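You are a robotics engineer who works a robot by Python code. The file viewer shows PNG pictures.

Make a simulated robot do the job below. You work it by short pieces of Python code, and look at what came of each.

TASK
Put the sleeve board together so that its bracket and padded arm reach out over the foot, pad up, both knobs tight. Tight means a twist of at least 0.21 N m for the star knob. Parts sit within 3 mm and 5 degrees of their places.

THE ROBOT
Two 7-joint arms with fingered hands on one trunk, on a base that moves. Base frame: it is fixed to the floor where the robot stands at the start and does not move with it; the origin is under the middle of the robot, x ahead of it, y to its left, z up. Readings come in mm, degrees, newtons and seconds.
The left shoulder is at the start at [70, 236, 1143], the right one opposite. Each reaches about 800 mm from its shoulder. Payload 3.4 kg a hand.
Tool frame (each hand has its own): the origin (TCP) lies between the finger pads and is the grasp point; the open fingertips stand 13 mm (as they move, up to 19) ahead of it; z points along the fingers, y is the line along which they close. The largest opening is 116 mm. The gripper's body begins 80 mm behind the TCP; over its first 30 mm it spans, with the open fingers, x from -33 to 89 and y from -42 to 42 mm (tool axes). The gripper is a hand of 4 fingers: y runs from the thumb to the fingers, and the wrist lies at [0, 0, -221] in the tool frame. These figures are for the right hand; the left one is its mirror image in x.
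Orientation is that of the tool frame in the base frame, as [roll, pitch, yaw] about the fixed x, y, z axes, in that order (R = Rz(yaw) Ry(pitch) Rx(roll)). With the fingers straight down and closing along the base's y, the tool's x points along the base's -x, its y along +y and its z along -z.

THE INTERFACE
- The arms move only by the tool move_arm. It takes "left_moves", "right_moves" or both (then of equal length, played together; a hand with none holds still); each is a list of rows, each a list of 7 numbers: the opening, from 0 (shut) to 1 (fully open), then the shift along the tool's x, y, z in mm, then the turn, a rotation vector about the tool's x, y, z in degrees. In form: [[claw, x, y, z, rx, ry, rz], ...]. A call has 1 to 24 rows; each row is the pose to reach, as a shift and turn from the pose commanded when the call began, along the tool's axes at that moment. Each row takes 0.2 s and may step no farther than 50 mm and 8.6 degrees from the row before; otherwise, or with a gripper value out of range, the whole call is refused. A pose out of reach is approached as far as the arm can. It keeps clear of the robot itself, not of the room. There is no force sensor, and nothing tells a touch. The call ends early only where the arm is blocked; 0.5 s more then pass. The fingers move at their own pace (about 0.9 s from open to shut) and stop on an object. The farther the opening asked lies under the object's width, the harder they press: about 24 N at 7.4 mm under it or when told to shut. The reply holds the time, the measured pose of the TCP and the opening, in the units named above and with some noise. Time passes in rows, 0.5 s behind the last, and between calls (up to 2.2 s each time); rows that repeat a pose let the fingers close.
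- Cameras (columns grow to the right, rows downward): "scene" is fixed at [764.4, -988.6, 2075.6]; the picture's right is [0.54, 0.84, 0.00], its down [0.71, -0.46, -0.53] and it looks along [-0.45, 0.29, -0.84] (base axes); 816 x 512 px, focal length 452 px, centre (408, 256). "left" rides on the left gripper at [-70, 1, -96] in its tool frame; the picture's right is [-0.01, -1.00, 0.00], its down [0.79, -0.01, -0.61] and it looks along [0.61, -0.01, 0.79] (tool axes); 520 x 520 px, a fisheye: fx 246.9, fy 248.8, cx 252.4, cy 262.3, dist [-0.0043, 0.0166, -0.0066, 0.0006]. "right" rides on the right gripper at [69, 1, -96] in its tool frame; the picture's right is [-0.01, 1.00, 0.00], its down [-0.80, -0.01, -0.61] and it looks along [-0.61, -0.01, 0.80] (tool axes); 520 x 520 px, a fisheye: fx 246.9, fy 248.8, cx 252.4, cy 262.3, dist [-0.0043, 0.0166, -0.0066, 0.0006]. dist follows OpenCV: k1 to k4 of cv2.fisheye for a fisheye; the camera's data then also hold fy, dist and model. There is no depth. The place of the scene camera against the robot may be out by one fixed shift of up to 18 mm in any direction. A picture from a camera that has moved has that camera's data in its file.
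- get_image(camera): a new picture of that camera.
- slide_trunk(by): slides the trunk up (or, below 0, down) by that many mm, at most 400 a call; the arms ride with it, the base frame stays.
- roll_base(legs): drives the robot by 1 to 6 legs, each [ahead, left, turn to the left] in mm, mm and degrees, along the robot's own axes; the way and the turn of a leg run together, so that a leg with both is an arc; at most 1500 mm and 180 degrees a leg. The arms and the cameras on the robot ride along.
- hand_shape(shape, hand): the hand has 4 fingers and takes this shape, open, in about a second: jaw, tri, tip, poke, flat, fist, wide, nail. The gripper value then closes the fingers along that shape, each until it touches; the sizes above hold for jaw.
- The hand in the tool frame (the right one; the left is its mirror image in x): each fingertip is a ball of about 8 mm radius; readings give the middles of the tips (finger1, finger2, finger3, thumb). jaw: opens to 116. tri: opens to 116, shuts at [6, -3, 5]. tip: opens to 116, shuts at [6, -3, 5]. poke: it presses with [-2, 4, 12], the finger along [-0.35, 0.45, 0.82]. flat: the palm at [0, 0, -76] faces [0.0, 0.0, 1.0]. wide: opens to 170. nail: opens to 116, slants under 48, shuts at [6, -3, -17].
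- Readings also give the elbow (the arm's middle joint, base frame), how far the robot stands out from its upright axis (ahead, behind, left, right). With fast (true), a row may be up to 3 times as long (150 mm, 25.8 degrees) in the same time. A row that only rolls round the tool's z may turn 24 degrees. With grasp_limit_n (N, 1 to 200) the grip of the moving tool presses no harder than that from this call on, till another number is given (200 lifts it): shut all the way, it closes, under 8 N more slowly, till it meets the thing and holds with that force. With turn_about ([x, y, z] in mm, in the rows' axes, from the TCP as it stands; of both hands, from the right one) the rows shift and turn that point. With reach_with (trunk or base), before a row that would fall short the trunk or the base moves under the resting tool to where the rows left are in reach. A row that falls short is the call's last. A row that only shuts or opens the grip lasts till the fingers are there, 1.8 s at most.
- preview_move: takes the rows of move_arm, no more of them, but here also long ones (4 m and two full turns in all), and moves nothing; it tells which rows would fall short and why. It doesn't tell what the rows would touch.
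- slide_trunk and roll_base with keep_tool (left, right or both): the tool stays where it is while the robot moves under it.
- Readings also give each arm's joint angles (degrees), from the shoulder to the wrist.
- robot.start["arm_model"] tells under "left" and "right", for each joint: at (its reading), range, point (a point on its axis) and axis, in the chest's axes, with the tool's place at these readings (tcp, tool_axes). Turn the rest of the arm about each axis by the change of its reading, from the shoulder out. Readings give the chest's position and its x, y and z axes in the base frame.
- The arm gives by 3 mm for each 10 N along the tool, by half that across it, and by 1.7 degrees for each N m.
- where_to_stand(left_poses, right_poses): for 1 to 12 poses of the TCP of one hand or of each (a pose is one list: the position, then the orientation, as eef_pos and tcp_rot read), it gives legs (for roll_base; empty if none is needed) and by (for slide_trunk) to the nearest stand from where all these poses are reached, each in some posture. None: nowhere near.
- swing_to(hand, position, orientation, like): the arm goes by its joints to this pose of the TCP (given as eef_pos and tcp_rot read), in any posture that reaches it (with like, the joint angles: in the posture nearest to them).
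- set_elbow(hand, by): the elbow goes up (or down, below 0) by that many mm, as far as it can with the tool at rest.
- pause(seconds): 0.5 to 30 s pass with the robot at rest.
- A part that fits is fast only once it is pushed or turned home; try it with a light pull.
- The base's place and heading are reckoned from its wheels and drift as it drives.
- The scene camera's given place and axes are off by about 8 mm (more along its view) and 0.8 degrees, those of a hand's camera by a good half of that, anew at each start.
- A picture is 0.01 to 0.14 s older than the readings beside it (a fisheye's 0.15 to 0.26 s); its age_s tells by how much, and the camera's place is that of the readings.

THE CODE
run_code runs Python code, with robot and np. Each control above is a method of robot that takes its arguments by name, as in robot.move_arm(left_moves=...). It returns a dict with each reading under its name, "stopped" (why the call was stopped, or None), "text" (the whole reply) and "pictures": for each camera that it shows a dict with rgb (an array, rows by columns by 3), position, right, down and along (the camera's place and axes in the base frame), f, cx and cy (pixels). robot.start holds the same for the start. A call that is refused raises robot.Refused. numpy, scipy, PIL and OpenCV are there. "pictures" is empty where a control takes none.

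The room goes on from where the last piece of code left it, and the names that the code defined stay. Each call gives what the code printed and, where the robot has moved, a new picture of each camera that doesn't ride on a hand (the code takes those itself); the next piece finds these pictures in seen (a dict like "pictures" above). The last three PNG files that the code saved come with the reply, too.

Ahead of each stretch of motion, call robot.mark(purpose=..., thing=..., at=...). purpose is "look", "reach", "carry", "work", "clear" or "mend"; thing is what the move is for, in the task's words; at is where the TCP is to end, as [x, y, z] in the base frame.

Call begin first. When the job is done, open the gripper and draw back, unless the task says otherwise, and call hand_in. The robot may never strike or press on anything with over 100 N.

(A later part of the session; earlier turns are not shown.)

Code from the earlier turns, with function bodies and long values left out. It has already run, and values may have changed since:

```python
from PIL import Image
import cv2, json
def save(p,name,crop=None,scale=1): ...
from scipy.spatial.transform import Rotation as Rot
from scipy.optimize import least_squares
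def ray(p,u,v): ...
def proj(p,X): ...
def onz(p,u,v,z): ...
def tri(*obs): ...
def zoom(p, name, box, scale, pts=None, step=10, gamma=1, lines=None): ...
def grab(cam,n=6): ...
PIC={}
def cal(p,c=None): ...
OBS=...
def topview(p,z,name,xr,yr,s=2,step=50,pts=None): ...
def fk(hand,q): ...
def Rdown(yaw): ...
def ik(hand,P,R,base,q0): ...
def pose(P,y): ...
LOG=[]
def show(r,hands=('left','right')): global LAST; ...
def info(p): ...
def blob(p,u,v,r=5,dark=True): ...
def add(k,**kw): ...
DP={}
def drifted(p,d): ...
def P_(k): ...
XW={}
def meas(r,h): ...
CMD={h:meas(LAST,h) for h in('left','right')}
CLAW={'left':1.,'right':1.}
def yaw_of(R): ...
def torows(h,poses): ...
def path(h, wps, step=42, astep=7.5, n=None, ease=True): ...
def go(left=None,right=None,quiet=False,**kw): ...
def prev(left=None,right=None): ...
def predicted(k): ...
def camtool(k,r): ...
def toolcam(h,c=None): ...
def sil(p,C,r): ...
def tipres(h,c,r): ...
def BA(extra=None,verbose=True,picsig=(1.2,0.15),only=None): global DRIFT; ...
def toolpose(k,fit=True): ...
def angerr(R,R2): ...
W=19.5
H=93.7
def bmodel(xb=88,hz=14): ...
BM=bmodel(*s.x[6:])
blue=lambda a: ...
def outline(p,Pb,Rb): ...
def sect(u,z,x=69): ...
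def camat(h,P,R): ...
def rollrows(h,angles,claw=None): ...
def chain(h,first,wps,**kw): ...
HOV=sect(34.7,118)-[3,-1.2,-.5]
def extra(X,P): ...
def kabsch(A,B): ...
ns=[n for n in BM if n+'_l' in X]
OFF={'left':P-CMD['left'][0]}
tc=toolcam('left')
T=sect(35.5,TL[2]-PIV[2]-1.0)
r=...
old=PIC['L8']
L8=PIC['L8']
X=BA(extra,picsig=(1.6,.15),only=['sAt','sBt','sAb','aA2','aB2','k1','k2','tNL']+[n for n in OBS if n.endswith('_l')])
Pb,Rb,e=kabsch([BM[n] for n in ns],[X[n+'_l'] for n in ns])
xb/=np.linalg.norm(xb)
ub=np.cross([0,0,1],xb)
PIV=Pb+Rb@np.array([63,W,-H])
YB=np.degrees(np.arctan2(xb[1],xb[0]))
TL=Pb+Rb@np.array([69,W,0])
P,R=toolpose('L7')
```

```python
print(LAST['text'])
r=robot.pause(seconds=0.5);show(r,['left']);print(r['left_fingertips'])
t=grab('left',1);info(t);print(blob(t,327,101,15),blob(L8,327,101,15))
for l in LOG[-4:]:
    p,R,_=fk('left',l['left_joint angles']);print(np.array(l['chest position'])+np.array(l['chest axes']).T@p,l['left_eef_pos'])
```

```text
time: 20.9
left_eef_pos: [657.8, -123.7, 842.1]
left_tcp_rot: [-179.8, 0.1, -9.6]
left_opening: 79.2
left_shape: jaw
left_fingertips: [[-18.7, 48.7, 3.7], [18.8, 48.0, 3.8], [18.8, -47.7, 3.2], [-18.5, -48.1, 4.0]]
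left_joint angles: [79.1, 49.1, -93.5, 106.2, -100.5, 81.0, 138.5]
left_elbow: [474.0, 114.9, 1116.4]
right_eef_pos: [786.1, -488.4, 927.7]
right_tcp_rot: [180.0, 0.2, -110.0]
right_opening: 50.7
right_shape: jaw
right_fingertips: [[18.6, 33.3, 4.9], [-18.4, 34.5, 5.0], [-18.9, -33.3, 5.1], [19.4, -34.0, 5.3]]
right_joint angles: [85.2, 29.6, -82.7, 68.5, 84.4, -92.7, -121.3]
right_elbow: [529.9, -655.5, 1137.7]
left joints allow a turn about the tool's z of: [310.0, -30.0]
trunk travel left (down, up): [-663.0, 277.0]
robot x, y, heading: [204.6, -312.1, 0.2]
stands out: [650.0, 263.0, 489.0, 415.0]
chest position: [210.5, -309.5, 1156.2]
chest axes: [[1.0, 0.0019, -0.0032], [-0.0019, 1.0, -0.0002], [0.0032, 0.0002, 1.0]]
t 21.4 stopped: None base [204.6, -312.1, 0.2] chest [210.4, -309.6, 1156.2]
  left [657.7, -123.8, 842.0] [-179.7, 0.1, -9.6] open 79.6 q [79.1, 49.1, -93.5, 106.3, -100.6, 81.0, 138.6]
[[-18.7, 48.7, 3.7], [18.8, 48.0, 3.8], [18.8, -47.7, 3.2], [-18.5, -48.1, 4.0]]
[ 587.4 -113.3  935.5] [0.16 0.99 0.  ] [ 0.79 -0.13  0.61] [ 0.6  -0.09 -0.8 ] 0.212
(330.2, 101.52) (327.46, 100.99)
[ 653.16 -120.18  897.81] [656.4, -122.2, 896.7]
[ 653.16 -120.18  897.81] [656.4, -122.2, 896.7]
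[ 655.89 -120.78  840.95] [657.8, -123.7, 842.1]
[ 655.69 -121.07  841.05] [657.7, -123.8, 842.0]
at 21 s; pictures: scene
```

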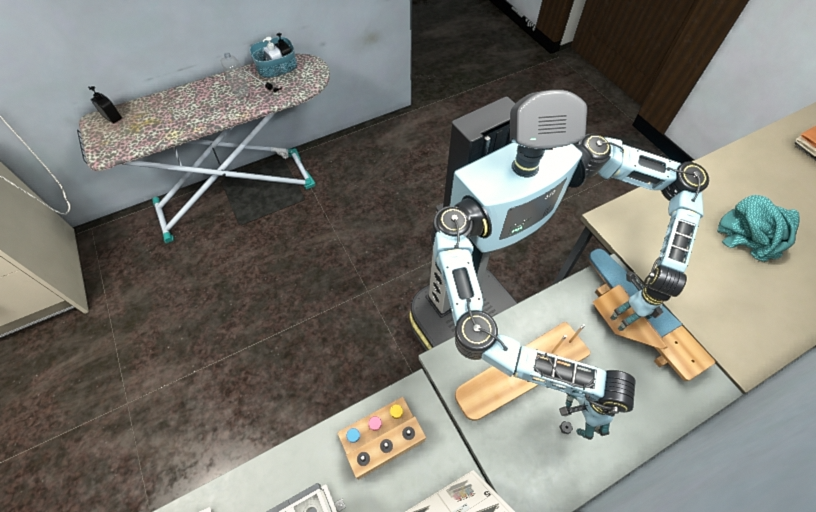

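```python
def track(pa,pb,uv,r=7,s=12):
    # template match a point from picture a to picture b, subpixel
    ga=cv2.cvtColor(pa['rgb'],cv2.COLOR_RGB2GRAY).astype(np.float32);gb=cv2.cvtColor(pb['rgb'],cv2.COLOR_RGB2GRAY).astype(np.float32)
    T=cv2.getRectSubPix(ga,(2*r+1,2*r+1),tuple(map(float,uv)));S=cv2.getRectSubPix(gb,(2*(r+s)+1,2*(r+s)+1),tuple(map(float,uv)))
    m=cv2.matchTemplate(S,T,cv2.TM_CCOEFF_NORMED);j,i=np.unravel_index(m.argmax(),m.shape)
    i=min(max(i,1),2*s-1);j=min(max(j,1),2*s-1)
    di=.5*(m[j,i-1]-m[j,i+1])/(m[j,i-1]-2*m[j,i]+m[j,i+1]);dj=.5*(m[j-1,i]-m[j+1,i])/(m[j-1,i]-2*m[j,i]+m[j+1,i])
    return (round(uv[0]+i-s+di,2),round(uv[1]+j-s+dj,2)),round(float(m.max()),2)
for n in OBS:
    if 'L8' in OBS[n]:
        uv,c=track(L8,t,OBS[n]['L8'],r=11,s=8);print(n,OBS[n]['L8'],uv,c);OBS[n]['L8']=uv
PIC['L8']=t;L8=t;DP['L8']=np.zeros(6)
del OBS['k2']['L7']
X=BA(extra,picsig=(1.2,.15),only=['sAt','sBt','sAb','aA2','aB2','k1','k2','tNL','h1_l'])
Pb,Rb,e=kabsch([BM[n] for n in ns],[X[n+'_l'] for n in ns])
xb=Rb[:,0]*[1,1,0];xb/=np.linalg.norm(xb);ub=np.cross([0,0,1],xb);PIV=Pb+Rb@np.array([63,W,-H]);YB=np.degrees(np.arctan2(xb[1],xb[0]))
TL=Pb+Rb@np.array([69,W,0]);print(PIV,YB,(TL-PIV)@ub,TL[2]-PIV[2])
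P,R=toolpose('L8');print(P,P-CMD['left'][0],'sect',(P-PIV)@xb+63,(P-PIV)@ub,(P-PIV)[2])
```

```text
sAb (26.5, 211.5) (24.28, 213.23) 0.99
h1_l (327.5, 101.6) (330.31, 101.8) 0.99
h2_l (310, 252.2) (311.14, 256.77) 0.97
TNL_l (349, 49.7) (351.95, 48.67) 0.95
TNR_l (301.8, 19.7) (303.28, 16.94) 0.98
BNR_l (141.3, 65.6) (138.99, 64.74) 0.99
aB2 (340.8, 338.2) (340.82, 340.32) 0.94
scene [ 9.06 -1.91  1.87 -0.62 -0.2  -0.52] [4.26 4.16 3.89 0.16 0.17 0.17]
left [-1.7   3.59 -3.72 -0.02 -0.12  0.2 ] [0.45 0.99 1.15 0.12 0.11 0.12]
right [ 0.63  0.58  0.64  0.28 -0.01 -0.27] [0.45 1.04 1.21 0.12 0.12 0.13]
drift [ 0.56 -3.14 -0.18] [1.32 1.32 0.14] [array([ 68.14,   0.62, -96.14]), array([ -68.19,    1.7 , -101.63])]
sAb [ 612.  -314.4  800.7] [0.7 0.7 1.6]
sAt [ 611.9 -314.3  924. ] [0.7 0.6 1.5]
sBt [ 608.3 -378.2  924.6] [0.8 0.7 1.5]
k1 [ 759.8 -327.3  798.2] [0.8 0.8 1.6]
k2 [ 787.4 -489.5  798.2] [1.  1.  1.6]
tNL [456.6  42.8 778.5] [1.3 1.1 1.8]
h1_l [592.3 -88.7 855.7] [0.7 0.7 1.7]
aA2 [847.1 -68.  819.5] [0.9 0.9 1.7]
aB2 [783.1 -63.8 819.5] [0.8 0.8 1.7]
pic {'R3': [-0.1, -0.3, -0.9, -0.0, -0.1, -0.1], 'R6': [-0.2, -0.7, 0.9, -0.0, 0.0, -0.1], 'L6': [-0.5, 0.6, -0.0, 0.0, 0.0, -0.0], 'L7': [1.0, 0.5, 0.6, -0.0, -0.0, 0.1], 'R7': [1.8, 0.8, 0.3, 0.0, 0.1, 0.0], 'L8': [0.3, 2.0, -0.4, -0.0, 0.0, 0.1]}
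big residuals [('TNR_l', 'R6', [-1.5, -0.1])]
[ 644.72 -157.46  779.68] -9.750142467944327 71.52832687907957 60.49789909411936
[ 656.55 -124.32  840.48] [ 0.1  -1.46  0.82] sect 69.03752039574798 34.669066119997794 60.799361434939556
at 21 s; pictures: none, as the robot has not moved
```

```python
OFF['left']=P-CMD['left'][0]
RL=CMD['left'][1]
def arcrow(th,d,sep):
    t=np.radians(th);u=(H-d)*np.sin(t)+7.5*np.cos(t);z=(H-d)*np.cos(t)-7.5*np.sin(t)
    return (sect(u-sep/2,z+4.5)-OFF['left'],RL,(sep-16+1)/116)
rows=[(sect(31,59.8)-OFF['left'],RL,CLAW['left']),(sect(28.5,60)-OFF['left'],RL,CLAW['left'])]
rows+=[arcrow(48.2,-1.2,92.5),arcrow(46,-.7,88.5),arcrow(43.2,0,83.5),arcrow(40,.8,79),arcrow(38.5,1.2,79),arcrow(38.3,1.2,79)]
for p_,_,c in rows: print((p_+OFF['left']-PIV)@ub,(p_+OFF['left']-PIV)[2],c*116)
robot.mark(purpose='mend',thing='bracket (tip it upright)',at=sect(-19.5,70).tolist())
r=go(left=rows);print(r['left_fingertips'])
PIC['L9']=grab('left',1)
def tilted(th):
    R=Rot.from_rotvec(xb*np.radians(-th)).as_matrix()@np.c_[xb,ub,[0,0,1]]
    return PIV-R@np.array([63,W,-H]),R
zoom(PIC['L9'],'l.png',(0,0,520,520),2,step=50,lines=outline(P_('L9'),*tilted(38.3)))
```

```text
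31.000000000000014 59.799999999999955 81.548
28.50000000000002 60.0 81.548
29.49466589677451 62.16286142905153 77.5
28.86561493041118 64.68070166878942 73.5
27.85932853117873 67.67025709492111 68.5
25.960302263271863 70.84462169310405 64.0
23.95216506537293 72.22239473406614 64.0
23.71538322004858 72.44347153584658 64.0
t 23.3 stopped: None base [204.6, -312.1, 0.2] chest [210.5, -309.5, 1156.2]
  left [656.2, -134.2, 851.0] [-179.8, 0.1, -9.6] open 63.9 q [79.8, 47.8, -92.7, 106.9, -99.8, 82.4, 140.2]
   err left [ 1.6 -0.6 -0.3] [ 0.21  0.07 -0.05]
[[-18.5, 38.3, 5.9], [18.6, 37.2, 4.9], [18.9, -41.5, 4.7], [-18.6, -41.1, 4.4]]
at 23 s; pictures: scene, l.png
```

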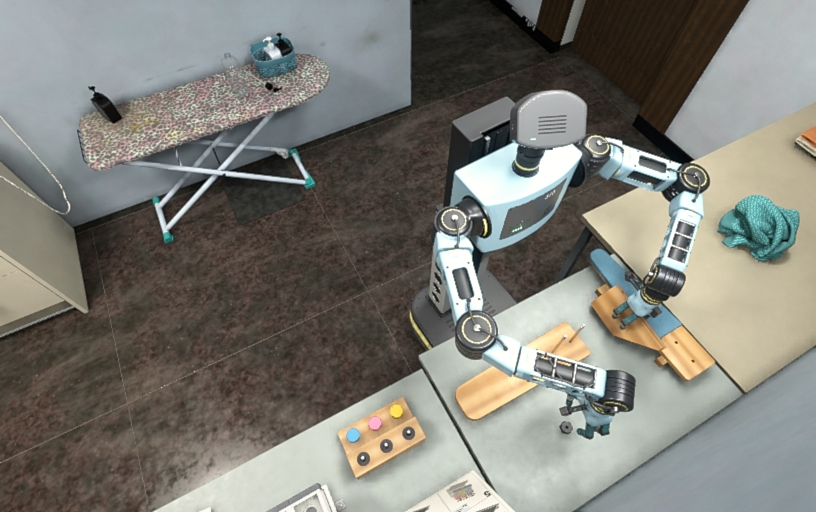

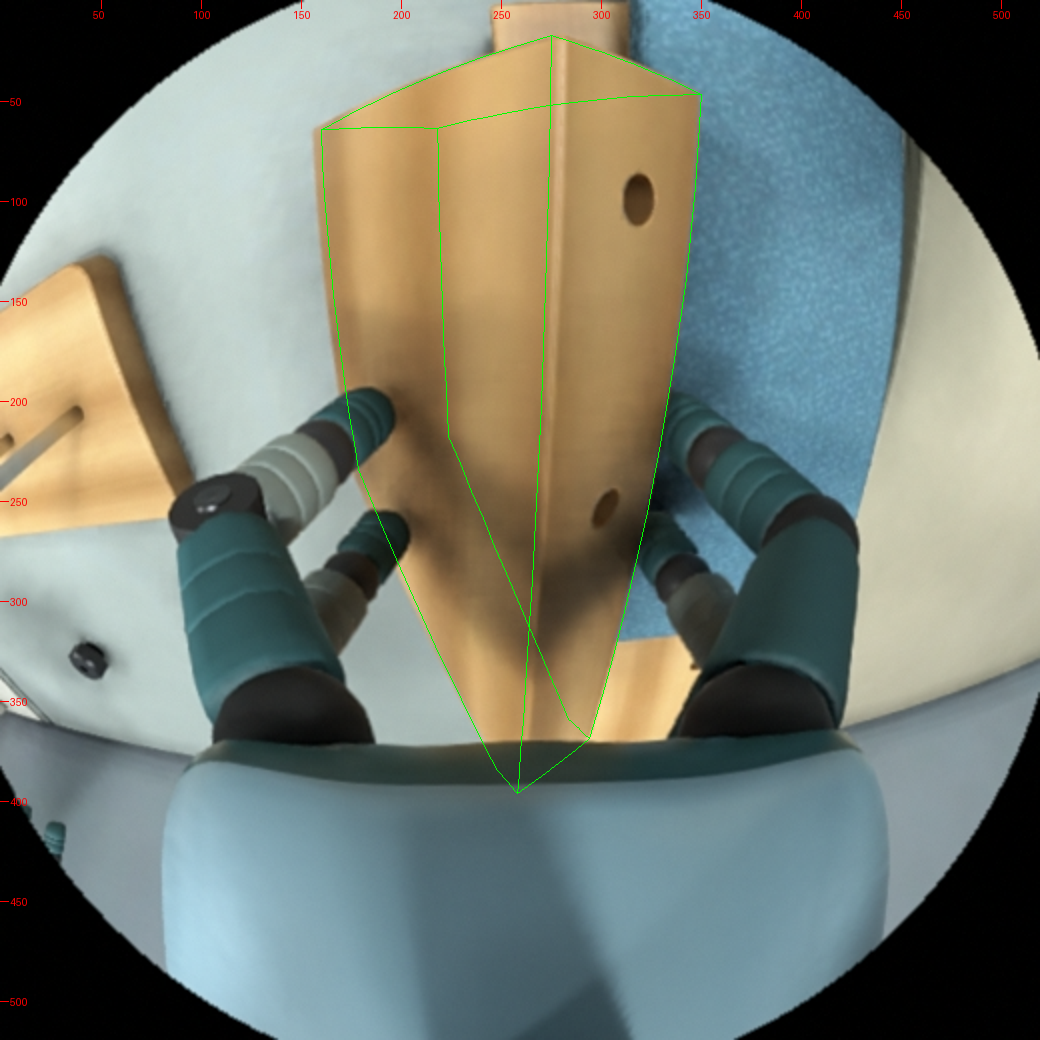

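```python
rows=[arcrow(35.5,2,75),arcrow(31.5,3.8,71),arcrow(27,6.5,67.4),arcrow(22,10,63.8),arcrow(17.5,13.5,63.8),arcrow(13,17,60.2),arcrow(9,20,60.2),arcrow(5,23,60.2),arcrow(1.5,26,60.2)]
rows+=[(sect(-19.5,H-26)-OFF['left'],RL,rows[-1][2]),(sect(-19.5,H-27)-OFF['left'],RL,rows[-1][2]),(sect(-19.5,H-27.3)-OFF['left'],RL,rows[-1][2])]
r=go(left=rows);print(r['left_fingertips'])
PIC['L10']=grab('left',1)
zoom(PIC['L10'],'l.png',(0,0,520,520),2,step=50,lines=outline(P_('L10'),*tilted(0)))
```

```text
t 25.9 stopped: None base [204.6, -312.1, 0.2] chest [210.5, -309.7, 1156.2]
  left [647.8, -178.1, 843.8] [-179.8, 0.1, -9.6] open 44.5 q [78.8, 41.0, -92.8, 106.0, -101.2, 82.8, 146.2]
   err left [ 0.6 -1.9 -1.5] [ 0.21  0.07 -0.05]
[[-19.1, 31.1, 5.4], [19.2, 30.5, 5.8], [19.2, -29.3, 5.4], [-18.5, -30.3, 4.9]]
at 26 s; pictures: scene, l.png
```

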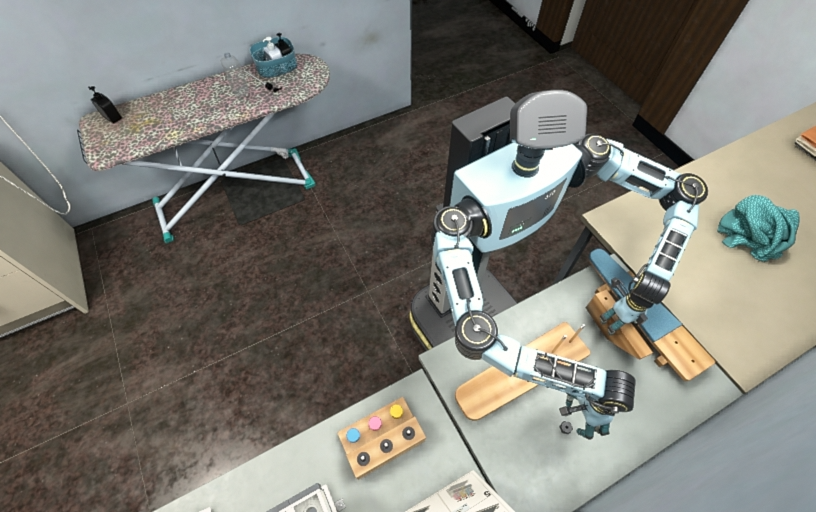

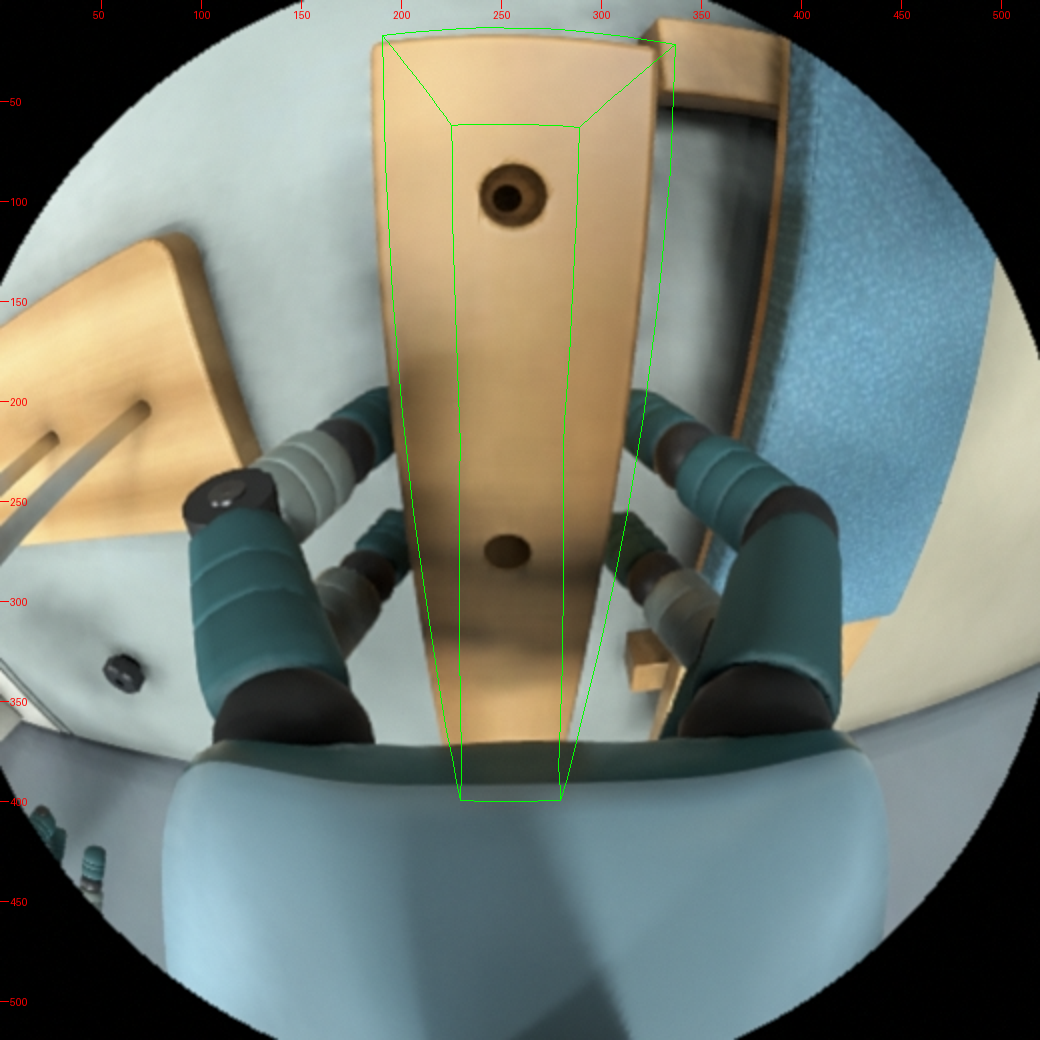

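```python
def circ(p,c,r0,dark=True,n=48,span=5,keep=None):
    # edge points of a round hole, by the steepest change along rays
    g=cv2.GaussianBlur(p['rgb'].astype(np.float32).mean(2),(0,0),.6);pts=[]
    for a in np.linspace(0,2*np.pi,n,endpoint=False):
        if keep and not keep(a): continue
        r=r0 if np.isscalar(r0) else 1/np.hypot(np.cos(a)/r0[0],np.sin(a)/r0[1])
        rr=np.arange(r-span,r+span,.2);u=(c[0]+rr*np.cos(a)).astype(np.float32);v=(c[1]+rr*np.sin(a)).astype(np.float32)
        s=cv2.remap(g,u[None],v[None],cv2.INTER_CUBIC)[0];d=np.convolve(np.gradient(s),np.ones(5)/5,'same')*(1 if dark else -1)
        i=d[2:-2].argmax()+2;pts.append((u[i],v[i]))
    return np.array(pts,float)
def circ3d(p,pts,z):
    Q=np.array([onz(p,u,v,z)[:2] for u,v in pts])
    s=least_squares(lambda x:np.linalg.norm(Q-x[:2],axis=1)-x[2],np.r_[Q.mean(0),4],loss='soft_l1',f_scale=.1)
    return s.x,np.abs(s.fun).mean()
def holes_tool(p,c1,r1,c2,r2,D=63.8):
    tc=toolcam(p['cam']);e1=circ(p,c1,r1,span=3.5);e2=circ(p,c2,r2,span=3.5);z=-30
    for _ in range(4):
        a,ea=circ3d(tc,e1,z);b,eb=circ3d(tc,e2,z)
        z=tc['position'][2]+(z-tc['position'][2])*D/np.linalg.norm((a-b)[:2])
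    print('top z in tool %.1f'%z,'h1',a,'h2',b,'fit',round(ea,2),round(eb,2),'yaw in tool %.2f'%np.degrees(np.arctan2(b[1]-a[1],abs(b[0]-a[0]))))
    return z,a,b
z,a,b=holes_tool(PIC['L10'],(256.3,97.2),(17,16),(252.7,275.3),(11.7,8.7))
P0,R0_=CMD['left']
sh=np.array([a[0]+68.2,b[1]-(b[1]-a[1])*(b[0]-0)/(b[0]-a[0]),z+38]);print(sh)
G=P0+R0_@sh
robot.mark(purpose='mend',thing='bracket (grip it again)',at=G.tolist())
c=CLAW['left']
r=go(left=[((P0+G)/2,R0_,c),(G,R0_,c),(G,R0_,0.)],grasp_limit_n=18);print(r['left_fingertips'])
PIC['L11']=grab('left',1)
robot.mark(purpose='carry',thing='bracket',at=[608,-382,996])
r=go(left=[(G+[0,0,dz],R0_,0.) for dz in(2,5,7.5,8,8)]);print(r['left_fingertips'])
PIC['L12']=grab('left',1)
Image.fromarray(np.hstack([PIC['L11']['rgb'],PIC['L12']['rgb']])).resize((1560,780)).save('l.png')
```

```text
top z in tool -27.6 h1 [-69.     0.6    4.72] h2 [-5.2  1.   4.5] fit 0.03 0.09 yaw in tool 0.35
[-0.8   1.03 10.36]
t 27.7 stopped: None base [204.6, -312.1, 0.2] chest [210.7, -309.9, 1156.1]
  left [647.5, -177.6, 833.9] [-179.8, 0.1, -9.6] open 34.3 q [77.8, 40.8, -93.3, 105.6, -102.3, 81.8, 146.3]
   err left [ 1.2 -0.5 -1. ] [ 0.21  0.07 -0.05]
[[-18.8, 25.8, 4.6], [19.6, 26.1, 3.9], [19.5, -24.1, 4.8], [-19.2, -23.0, 3.5]]
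t 29.1 stopped: None base [204.6, -312.1, 0.2] chest [211.0, -309.5, 1156.2]
  left [648.2, -177.9, 842.1] [-179.8, 0.1, -9.6] open 34.3 q [78.5, 41.0, -92.7, 106.2, -101.5, 82.7, 146.4]
   err left [ 1.9 -0.8 -0.8] [ 0.21  0.07 -0.05]
[[-18.8, 25.8, 4.6], [19.6, 26.1, 3.9], [19.5, -24.1, 4.8], [-19.2, -23.0, 3.5]]
at 29 s; pictures: scene, l.png
```

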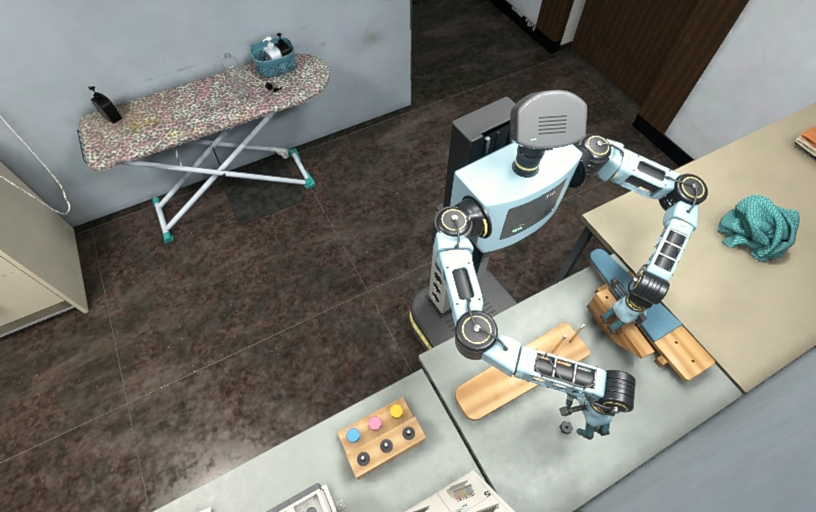

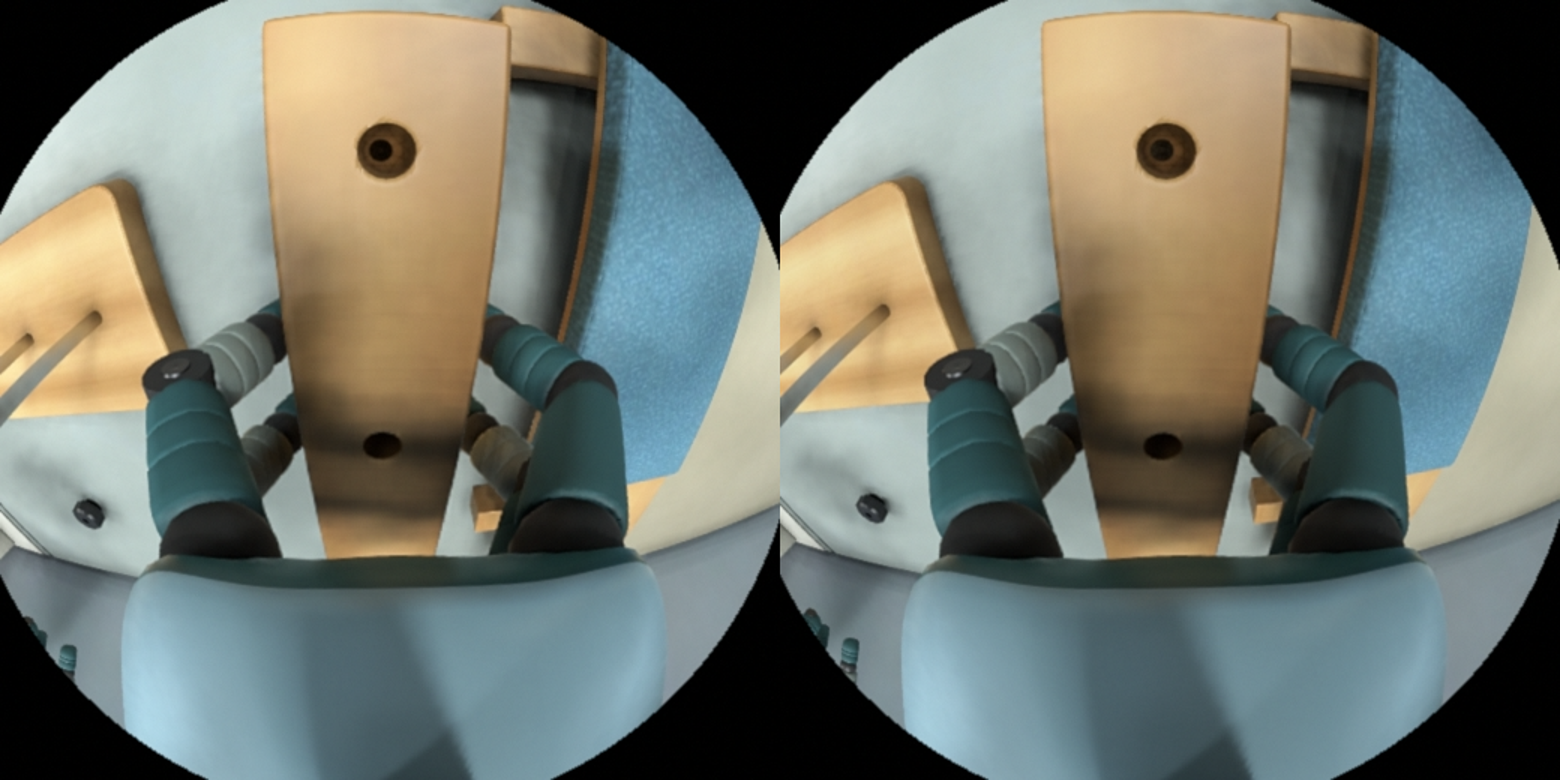

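```python
for k in('L11','L12'): holes_tool(PIC[k],(257.3,100.6),(19.8,18.7),(254.5,297.3),(12.5,8.8))
r=go(left=[(G+[0,0,dz],R0_,0.) for dz in(13,21,27,30,30)]);print(r['left_fingertips'])
PIC['L13']=grab('left',1)
holes_tool(PIC['L13'],(257.3,100.6),(19.8,18.7),(254.5,297.3),(12.5,8.8))
zoom(PIC['L13'],'l.png',(225,70,290,135),10,gamma=.6)
```

```text
top z in tool -38.5 h1 [-68.17   0.48   4.71] h2 [-4.37  0.62  4.58] fit 0.03 0.1 yaw in tool 0.12
top z in tool -38.8 h1 [-68.11   0.52   4.72] h2 [-4.31  0.52  4.53] fit 0.03 0.09 yaw in tool -0.01
t 30.3 stopped: None base [204.6, -312.1, 0.2] chest [211.4, -310.1, 1155.2]
  left [647.8, -178.0, 864.2] [-179.8, 0.0, -9.6] open 34.3 q [81.7, 41.7, -92.4, 107.7, -98.6, 84.5, 146.9]
   err left [ 1.5 -0.9 -0.7] [ 0.2  -0.03 -0.05]
[[-18.8, 25.8, 4.6], [19.6, 26.1, 3.9], [19.5, -24.1, 4.8], [-19.2, -23.0, 3.5]]
top z in tool -38.8 h1 [-68.11   0.52   4.71] h2 [-4.31  0.52  4.55] fit 0.04 0.09 yaw in tool -0.00
at 30 s; pictures: scene, l.png
```

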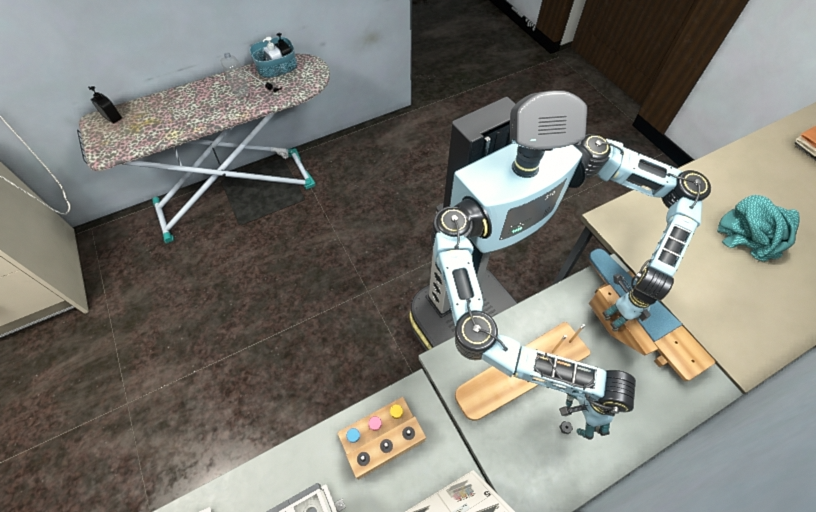

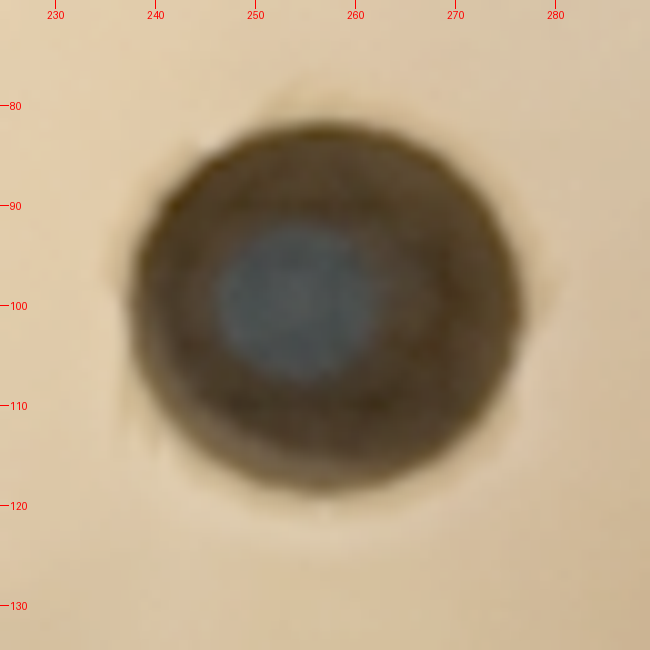

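```python
tc=toolcam('left')
bot=onz(tc,254.2,99.7,54.9);print('bottom of hole 1 in tool',bot)
top=np.array([-68.11,.52,-38.8]);print('tilt',np.degrees((bot-top)[:2]/93.7))
d=XW['sBt']+XW['sBb']-XW['sAt']-XW['sAb'];YS=np.degrees(np.arctan2(d[1],d[0]));print(YS)
Rt=Rdown(180+YS+.05)
T=XW['sAt']+[0,0,13]-Rt@bot-np.array([0,-1.2,.3]);print(T)
robot.mark(purpose='carry',thing='bracket',at=T.tolist())
p=path('left',[(G+[0,0,110],168,0),(G+[-8,-45,165],148,0),((T[0]+4,T[1]+50,T[2]+10),100,0),(T,Rt,0)],step=27,astep=6.5)
p+=[p[-1]];print(len(p));prev(left=p)
r=go(left=p)
PIC['L14']=grab('left',1);PIC['R14']=grab('right',1)
holes_tool(PIC['L14'],(257.3,100.6),(19.8,18.7),(254.5,297.3),(12.5,8.8))
P,R=toolpose('L14',False);print(P,yaw_of(R),P-CMD['left'][0])
zoom(PIC['L14'],'l.png',(225,70,290,135),10,gamma=.6)
save(PIC['L14'],'l2.png',None,2)
zoom(PIC['R14'],'r.png',(400,200,520,400),6)
```

```text
bottom of hole 1 in tool [-68.39   0.49  54.9 ]
tilt [-0.17 -0.02]
-93.1968625187039
[ 608.63 -381.38  991.58]
18
every row is in reach
left fingertips at the last pose, as now bent (base frame): [[585.0, -362.0, 987.0], [583.0, -400.0, 987.0], [633.0, -403.0, 987.0], [634.0, -365.0, 987.0]]
t 34.2 stopped: None base [204.6, -312.1, 0.2] chest [211.0, -310.8, 1159.8]
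  left [612.0, -382.7, 990.6] [179.9, 0.4, -93.0] open 34.3 q [93.0, 3.4, -83.5, 87.8, -87.4, 97.1, 81.6]
   err left [ 3.4 -1.3 -1. ] [0.4  0.08 0.15]
top z in tool -38.7 h1 [-68.01   0.6    4.7 ] h2 [-4.21  0.46  4.63] fit 0.03 0.09 yaw in tool -0.13
[ 610.21 -383.21  990.82] 86.96228882539963 [ 1.59 -1.83 -0.77]
at 34 s; pictures: scene, l.png, l2.png, r.png
```

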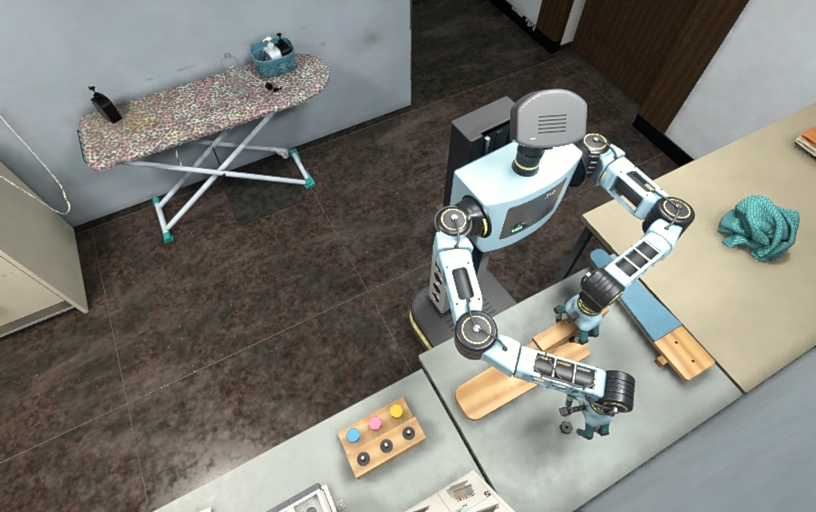

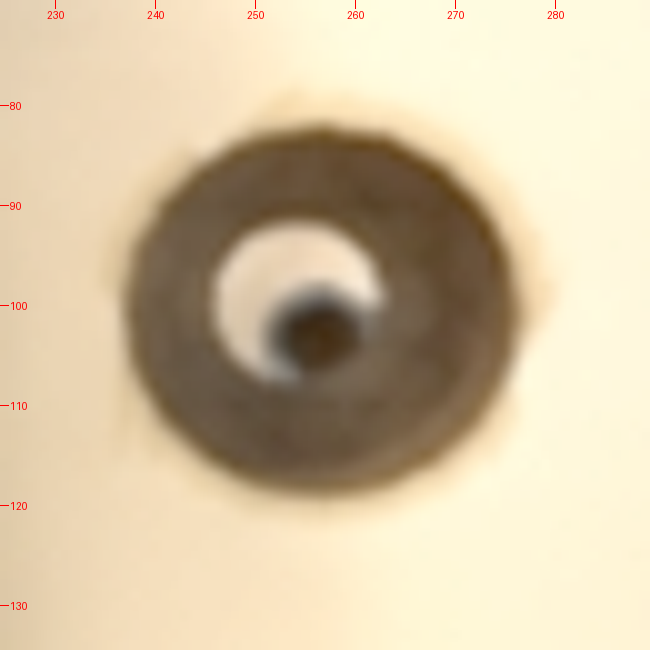

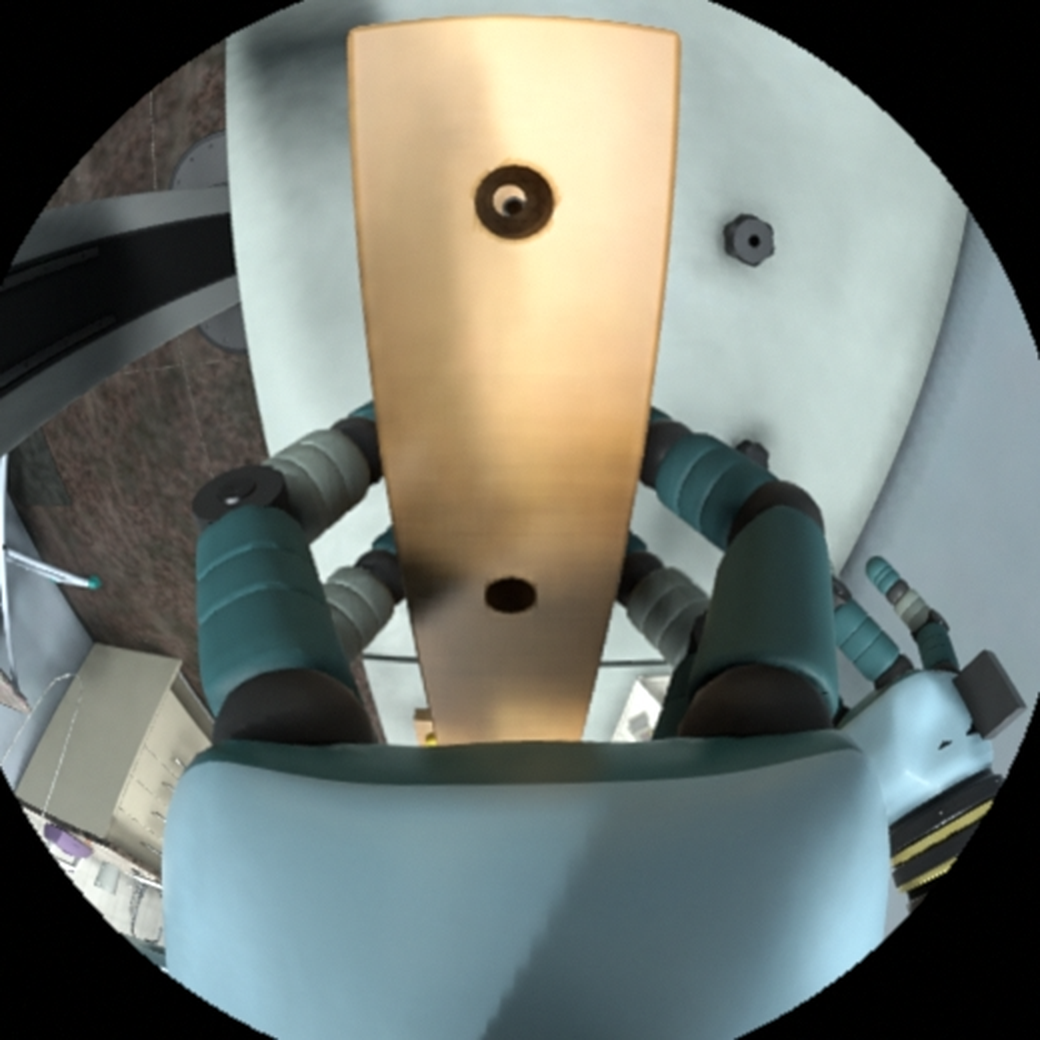

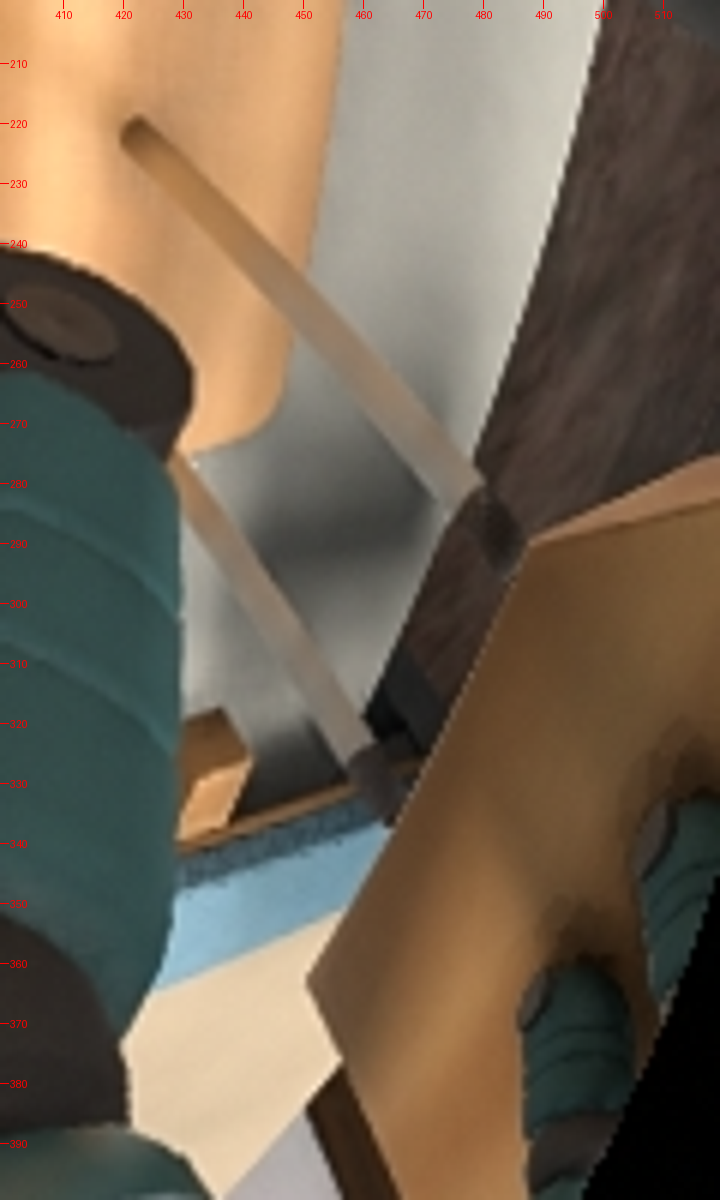

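```python
L14=PIC['L14'];c14=cal(L14)
P,R=toolpose('L14',False)
z,a,b=holes_tool(L14,(257.3,100.6),(19.8,18.7),(254.5,297.3),(12.5,8.8))
e=circ(L14,(254.1,99.6),(8.3,8),dark=False,span=2.5,keep=lambda a:2.0<a<5.9);bb,er=circ3d(tc,e,z+H);print('bottom',bb,er)
topw=P+R@[a[0],a[1],z];top2w=P+R@[b[0],b[1],z];botw=P+R@[bb[0],bb[1],z+H]
stud=onz(c14,256.7,103.1,924.3);print('top',topw,'bot',botw,'stud',stud,XW['sAt'])
print('bracket yaw',np.degrees(np.arctan2(*(top2w-topw)[1::-1])))
# table's front edge as a heading check
g=L14['rgb'].astype(float).mean(2);pts=[]
for v in range(45,225,6):
    if 95<v<130: continue
    row=g[v,100:140];d=np.gradient(cv2.GaussianBlur(row[None],(0,0),.8)[0]);i=d.argmax();w=d[max(i-2,0):i+3].clip(0);pts.append((100+(np.arange(max(i-2,0),max(i-2,0)+len(w))*w).sum()/w.sum(),v))
Q=np.array([onz(c14,u,v,778.8) for u,v in pts]);k=np.polyfit(Q[:,1],Q[:,0],1);print('edge here',np.degrees(np.arctan(k[0])),np.polyval(k,-350),np.abs(np.polyval(k,Q[:,1])-Q[:,0]).max())
d=XW['tNL']-XW['tNR'];print('edge map',np.degrees(np.arctan(d[0]/d[1])),XW['tNR'][0]+d[0]/d[1]*(-350-XW['tNR'][1]))
print('k1',onz(c14,*blob(L14,376.8,120.3,5),798.2),XW['k1'])
```

```text
top z in tool -38.7 h1 [-68.01   0.6    4.7 ] h2 [-4.21  0.46  4.63] fit 0.03 0.09 yaw in tool -0.13
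bottom [-68.26   0.39   4.89] 0.07540548573758953
top [ 613.31 -315.54 1030.01] bot [ 613.31 -314.62  936.31] stud [ 614.77 -316.75  924.3 ] [ 611.89 -314.26  923.98]
bracket yaw -92.9107771405656
edge here 4.842784018489163 429.9346628961697 0.3151901303949103
edge map 4.392504424873213 426.4224786307247
k1 [ 761.97 -330.37  798.2 ] [ 759.79 -327.31  798.16]
at 34 s; pictures: none, as the robot has not moved
```

```python
def corrected(h,shift,rotvec=(0,0,0),about=None):
    P,R=CMD[h];Rc=Rot.from_rotvec(np.radians(rotvec)).as_matrix();c=P if about is None else np.array(about)
    return Rc@(P-c)+c+np.array(shift,float),Rc@R
Pn,Rn=corrected('left',[1.46,-2.13,-8],[-.5,0,-.6],botw)
p=path('left',[(Pn,Rn,0)],n=2);p+=[p[-1]]
r=go(left=p)
PIC['L15']=grab('left',1);PIC['R15']=grab('right',1)
P,R=toolpose('L15',False);print(P,yaw_of(R),angerr(R,Rdown(yaw_of(R))))
zoom(PIC['L15'],'l.png',(225,70,290,135),10,gamma=.6)
zoom(PIC['R15'],'r.png',(400,200,520,400),6,gamma=.7)
```

```text
t 35.4 stopped: None base [204.6, -312.1, 0.2] chest [211.1, -310.9, 1159.8]
  left [612.4, -385.1, 983.4] [-179.9, -0.3, -93.6] open 34.3 q [92.2, 3.8, -84.0, 88.3, -88.2, 95.8, 81.1]
   err left [ 3.  -2.1 -0.8] [ 0.19 -0.08  0.15]
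[ 610.87 -384.4   983.45] 86.44392739561543 [-0.38  0.04  0.  ]
at 35 s; pictures: scene, l.png, r.png
```

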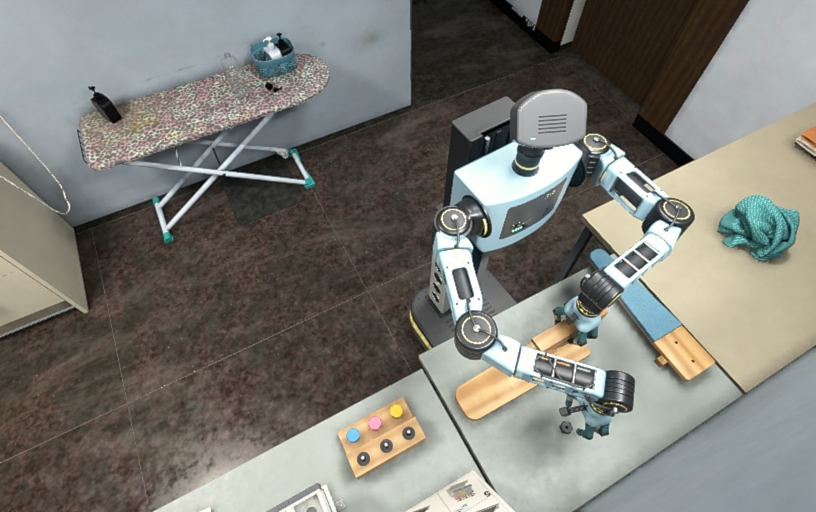

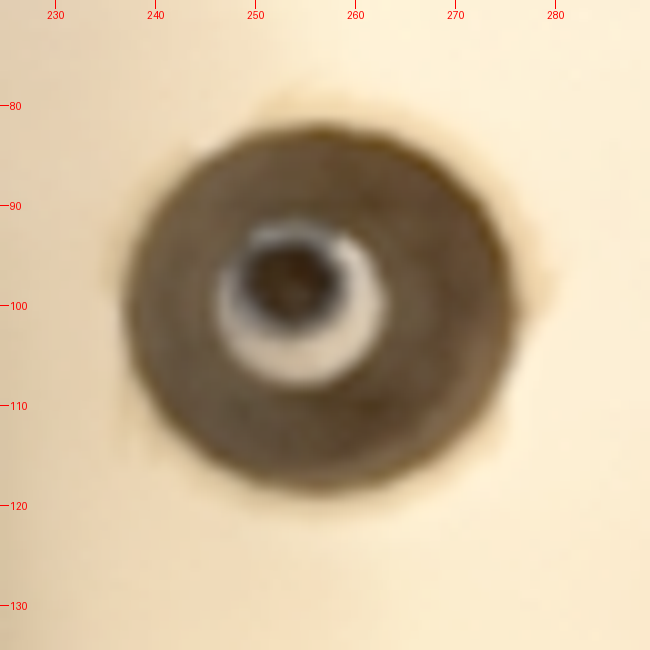

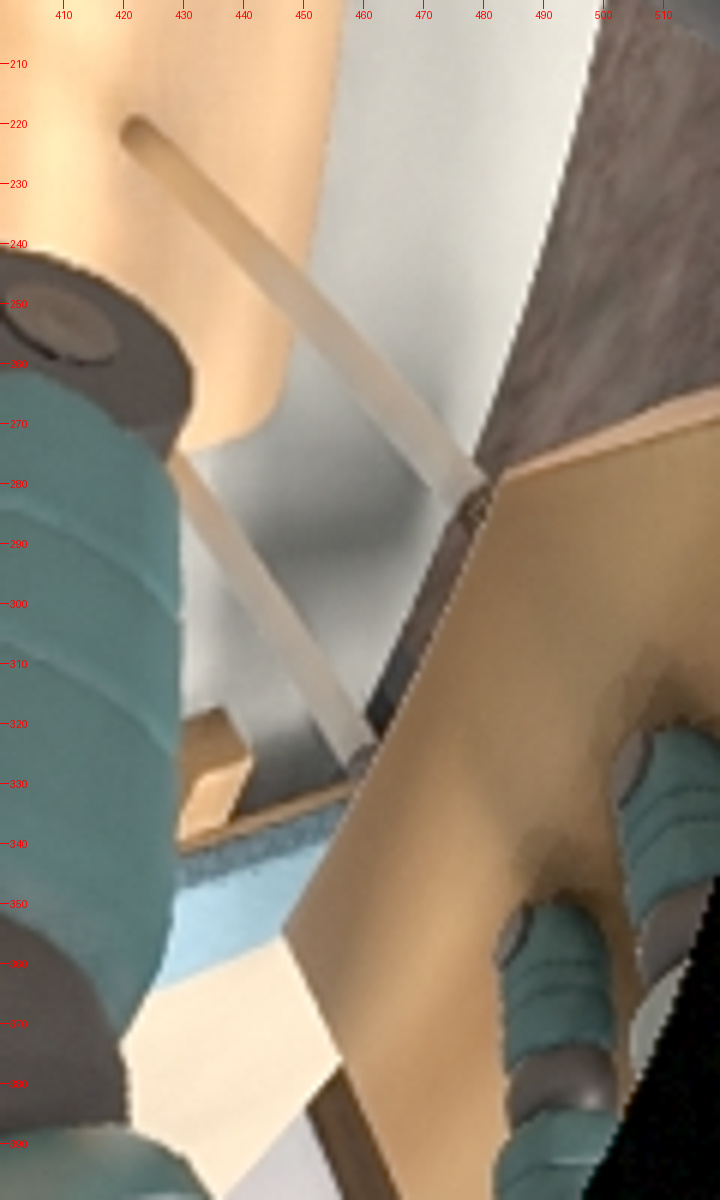

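```python
P1,R1_=corrected('left',[-.5,1.05,0])
robot.mark(purpose='carry',thing='bracket (onto the studs)',at=(P1+[0,0,-127]).tolist())
r=go(left=[(P1+[0,0,dz],R1_,0.) for dz in(-1,-3,-6,-9,-11,-11)]);print(r['left_fingertips'])
PIC['L16']=grab('left',1);PIC['R16']=grab('right',1)
holes_tool(PIC['L16'],(257.3,100.6),(19.8,18.7),(254.5,297.3),(12.5,8.8))
P,R=toolpose('L16',False);print(P,yaw_of(R),angerr(R,Rdown(yaw_of(R))))
zoom(PIC['L16'],'l.png',(225,70,290,135),10,gamma=.6)
zoom(PIC['R16'],'r.png',(400,200,520,400),6,gamma=.7)
```

```text
t 36.8 stopped: None base [204.6, -312.1, 0.2] chest [211.3, -310.9, 1159.8]
  left [610.6, -383.1, 973.3] [-179.8, -0.3, -93.6] open 34.3 q [91.3, 4.3, -84.9, 89.4, -89.0, 94.9, 81.6]
   err left [ 1.7 -1.2  0.1] [ 0.19 -0.18  0.15]
[[-18.8, 26.4, 4.4], [19.6, 26.1, 3.9], [19.5, -24.1, 4.8], [-19.2, -23.0, 3.5]]
top z in tool -38.7 h1 [-68.07   0.73   4.71] h2 [-4.27  0.65  4.65] fit 0.04 0.08 yaw in tool -0.08
[ 609.69 -382.41  973.28] 86.47993888247912 [-0.32 -0.13 -0.  ]
at 37 s; pictures: scene, l.png, r.png
```

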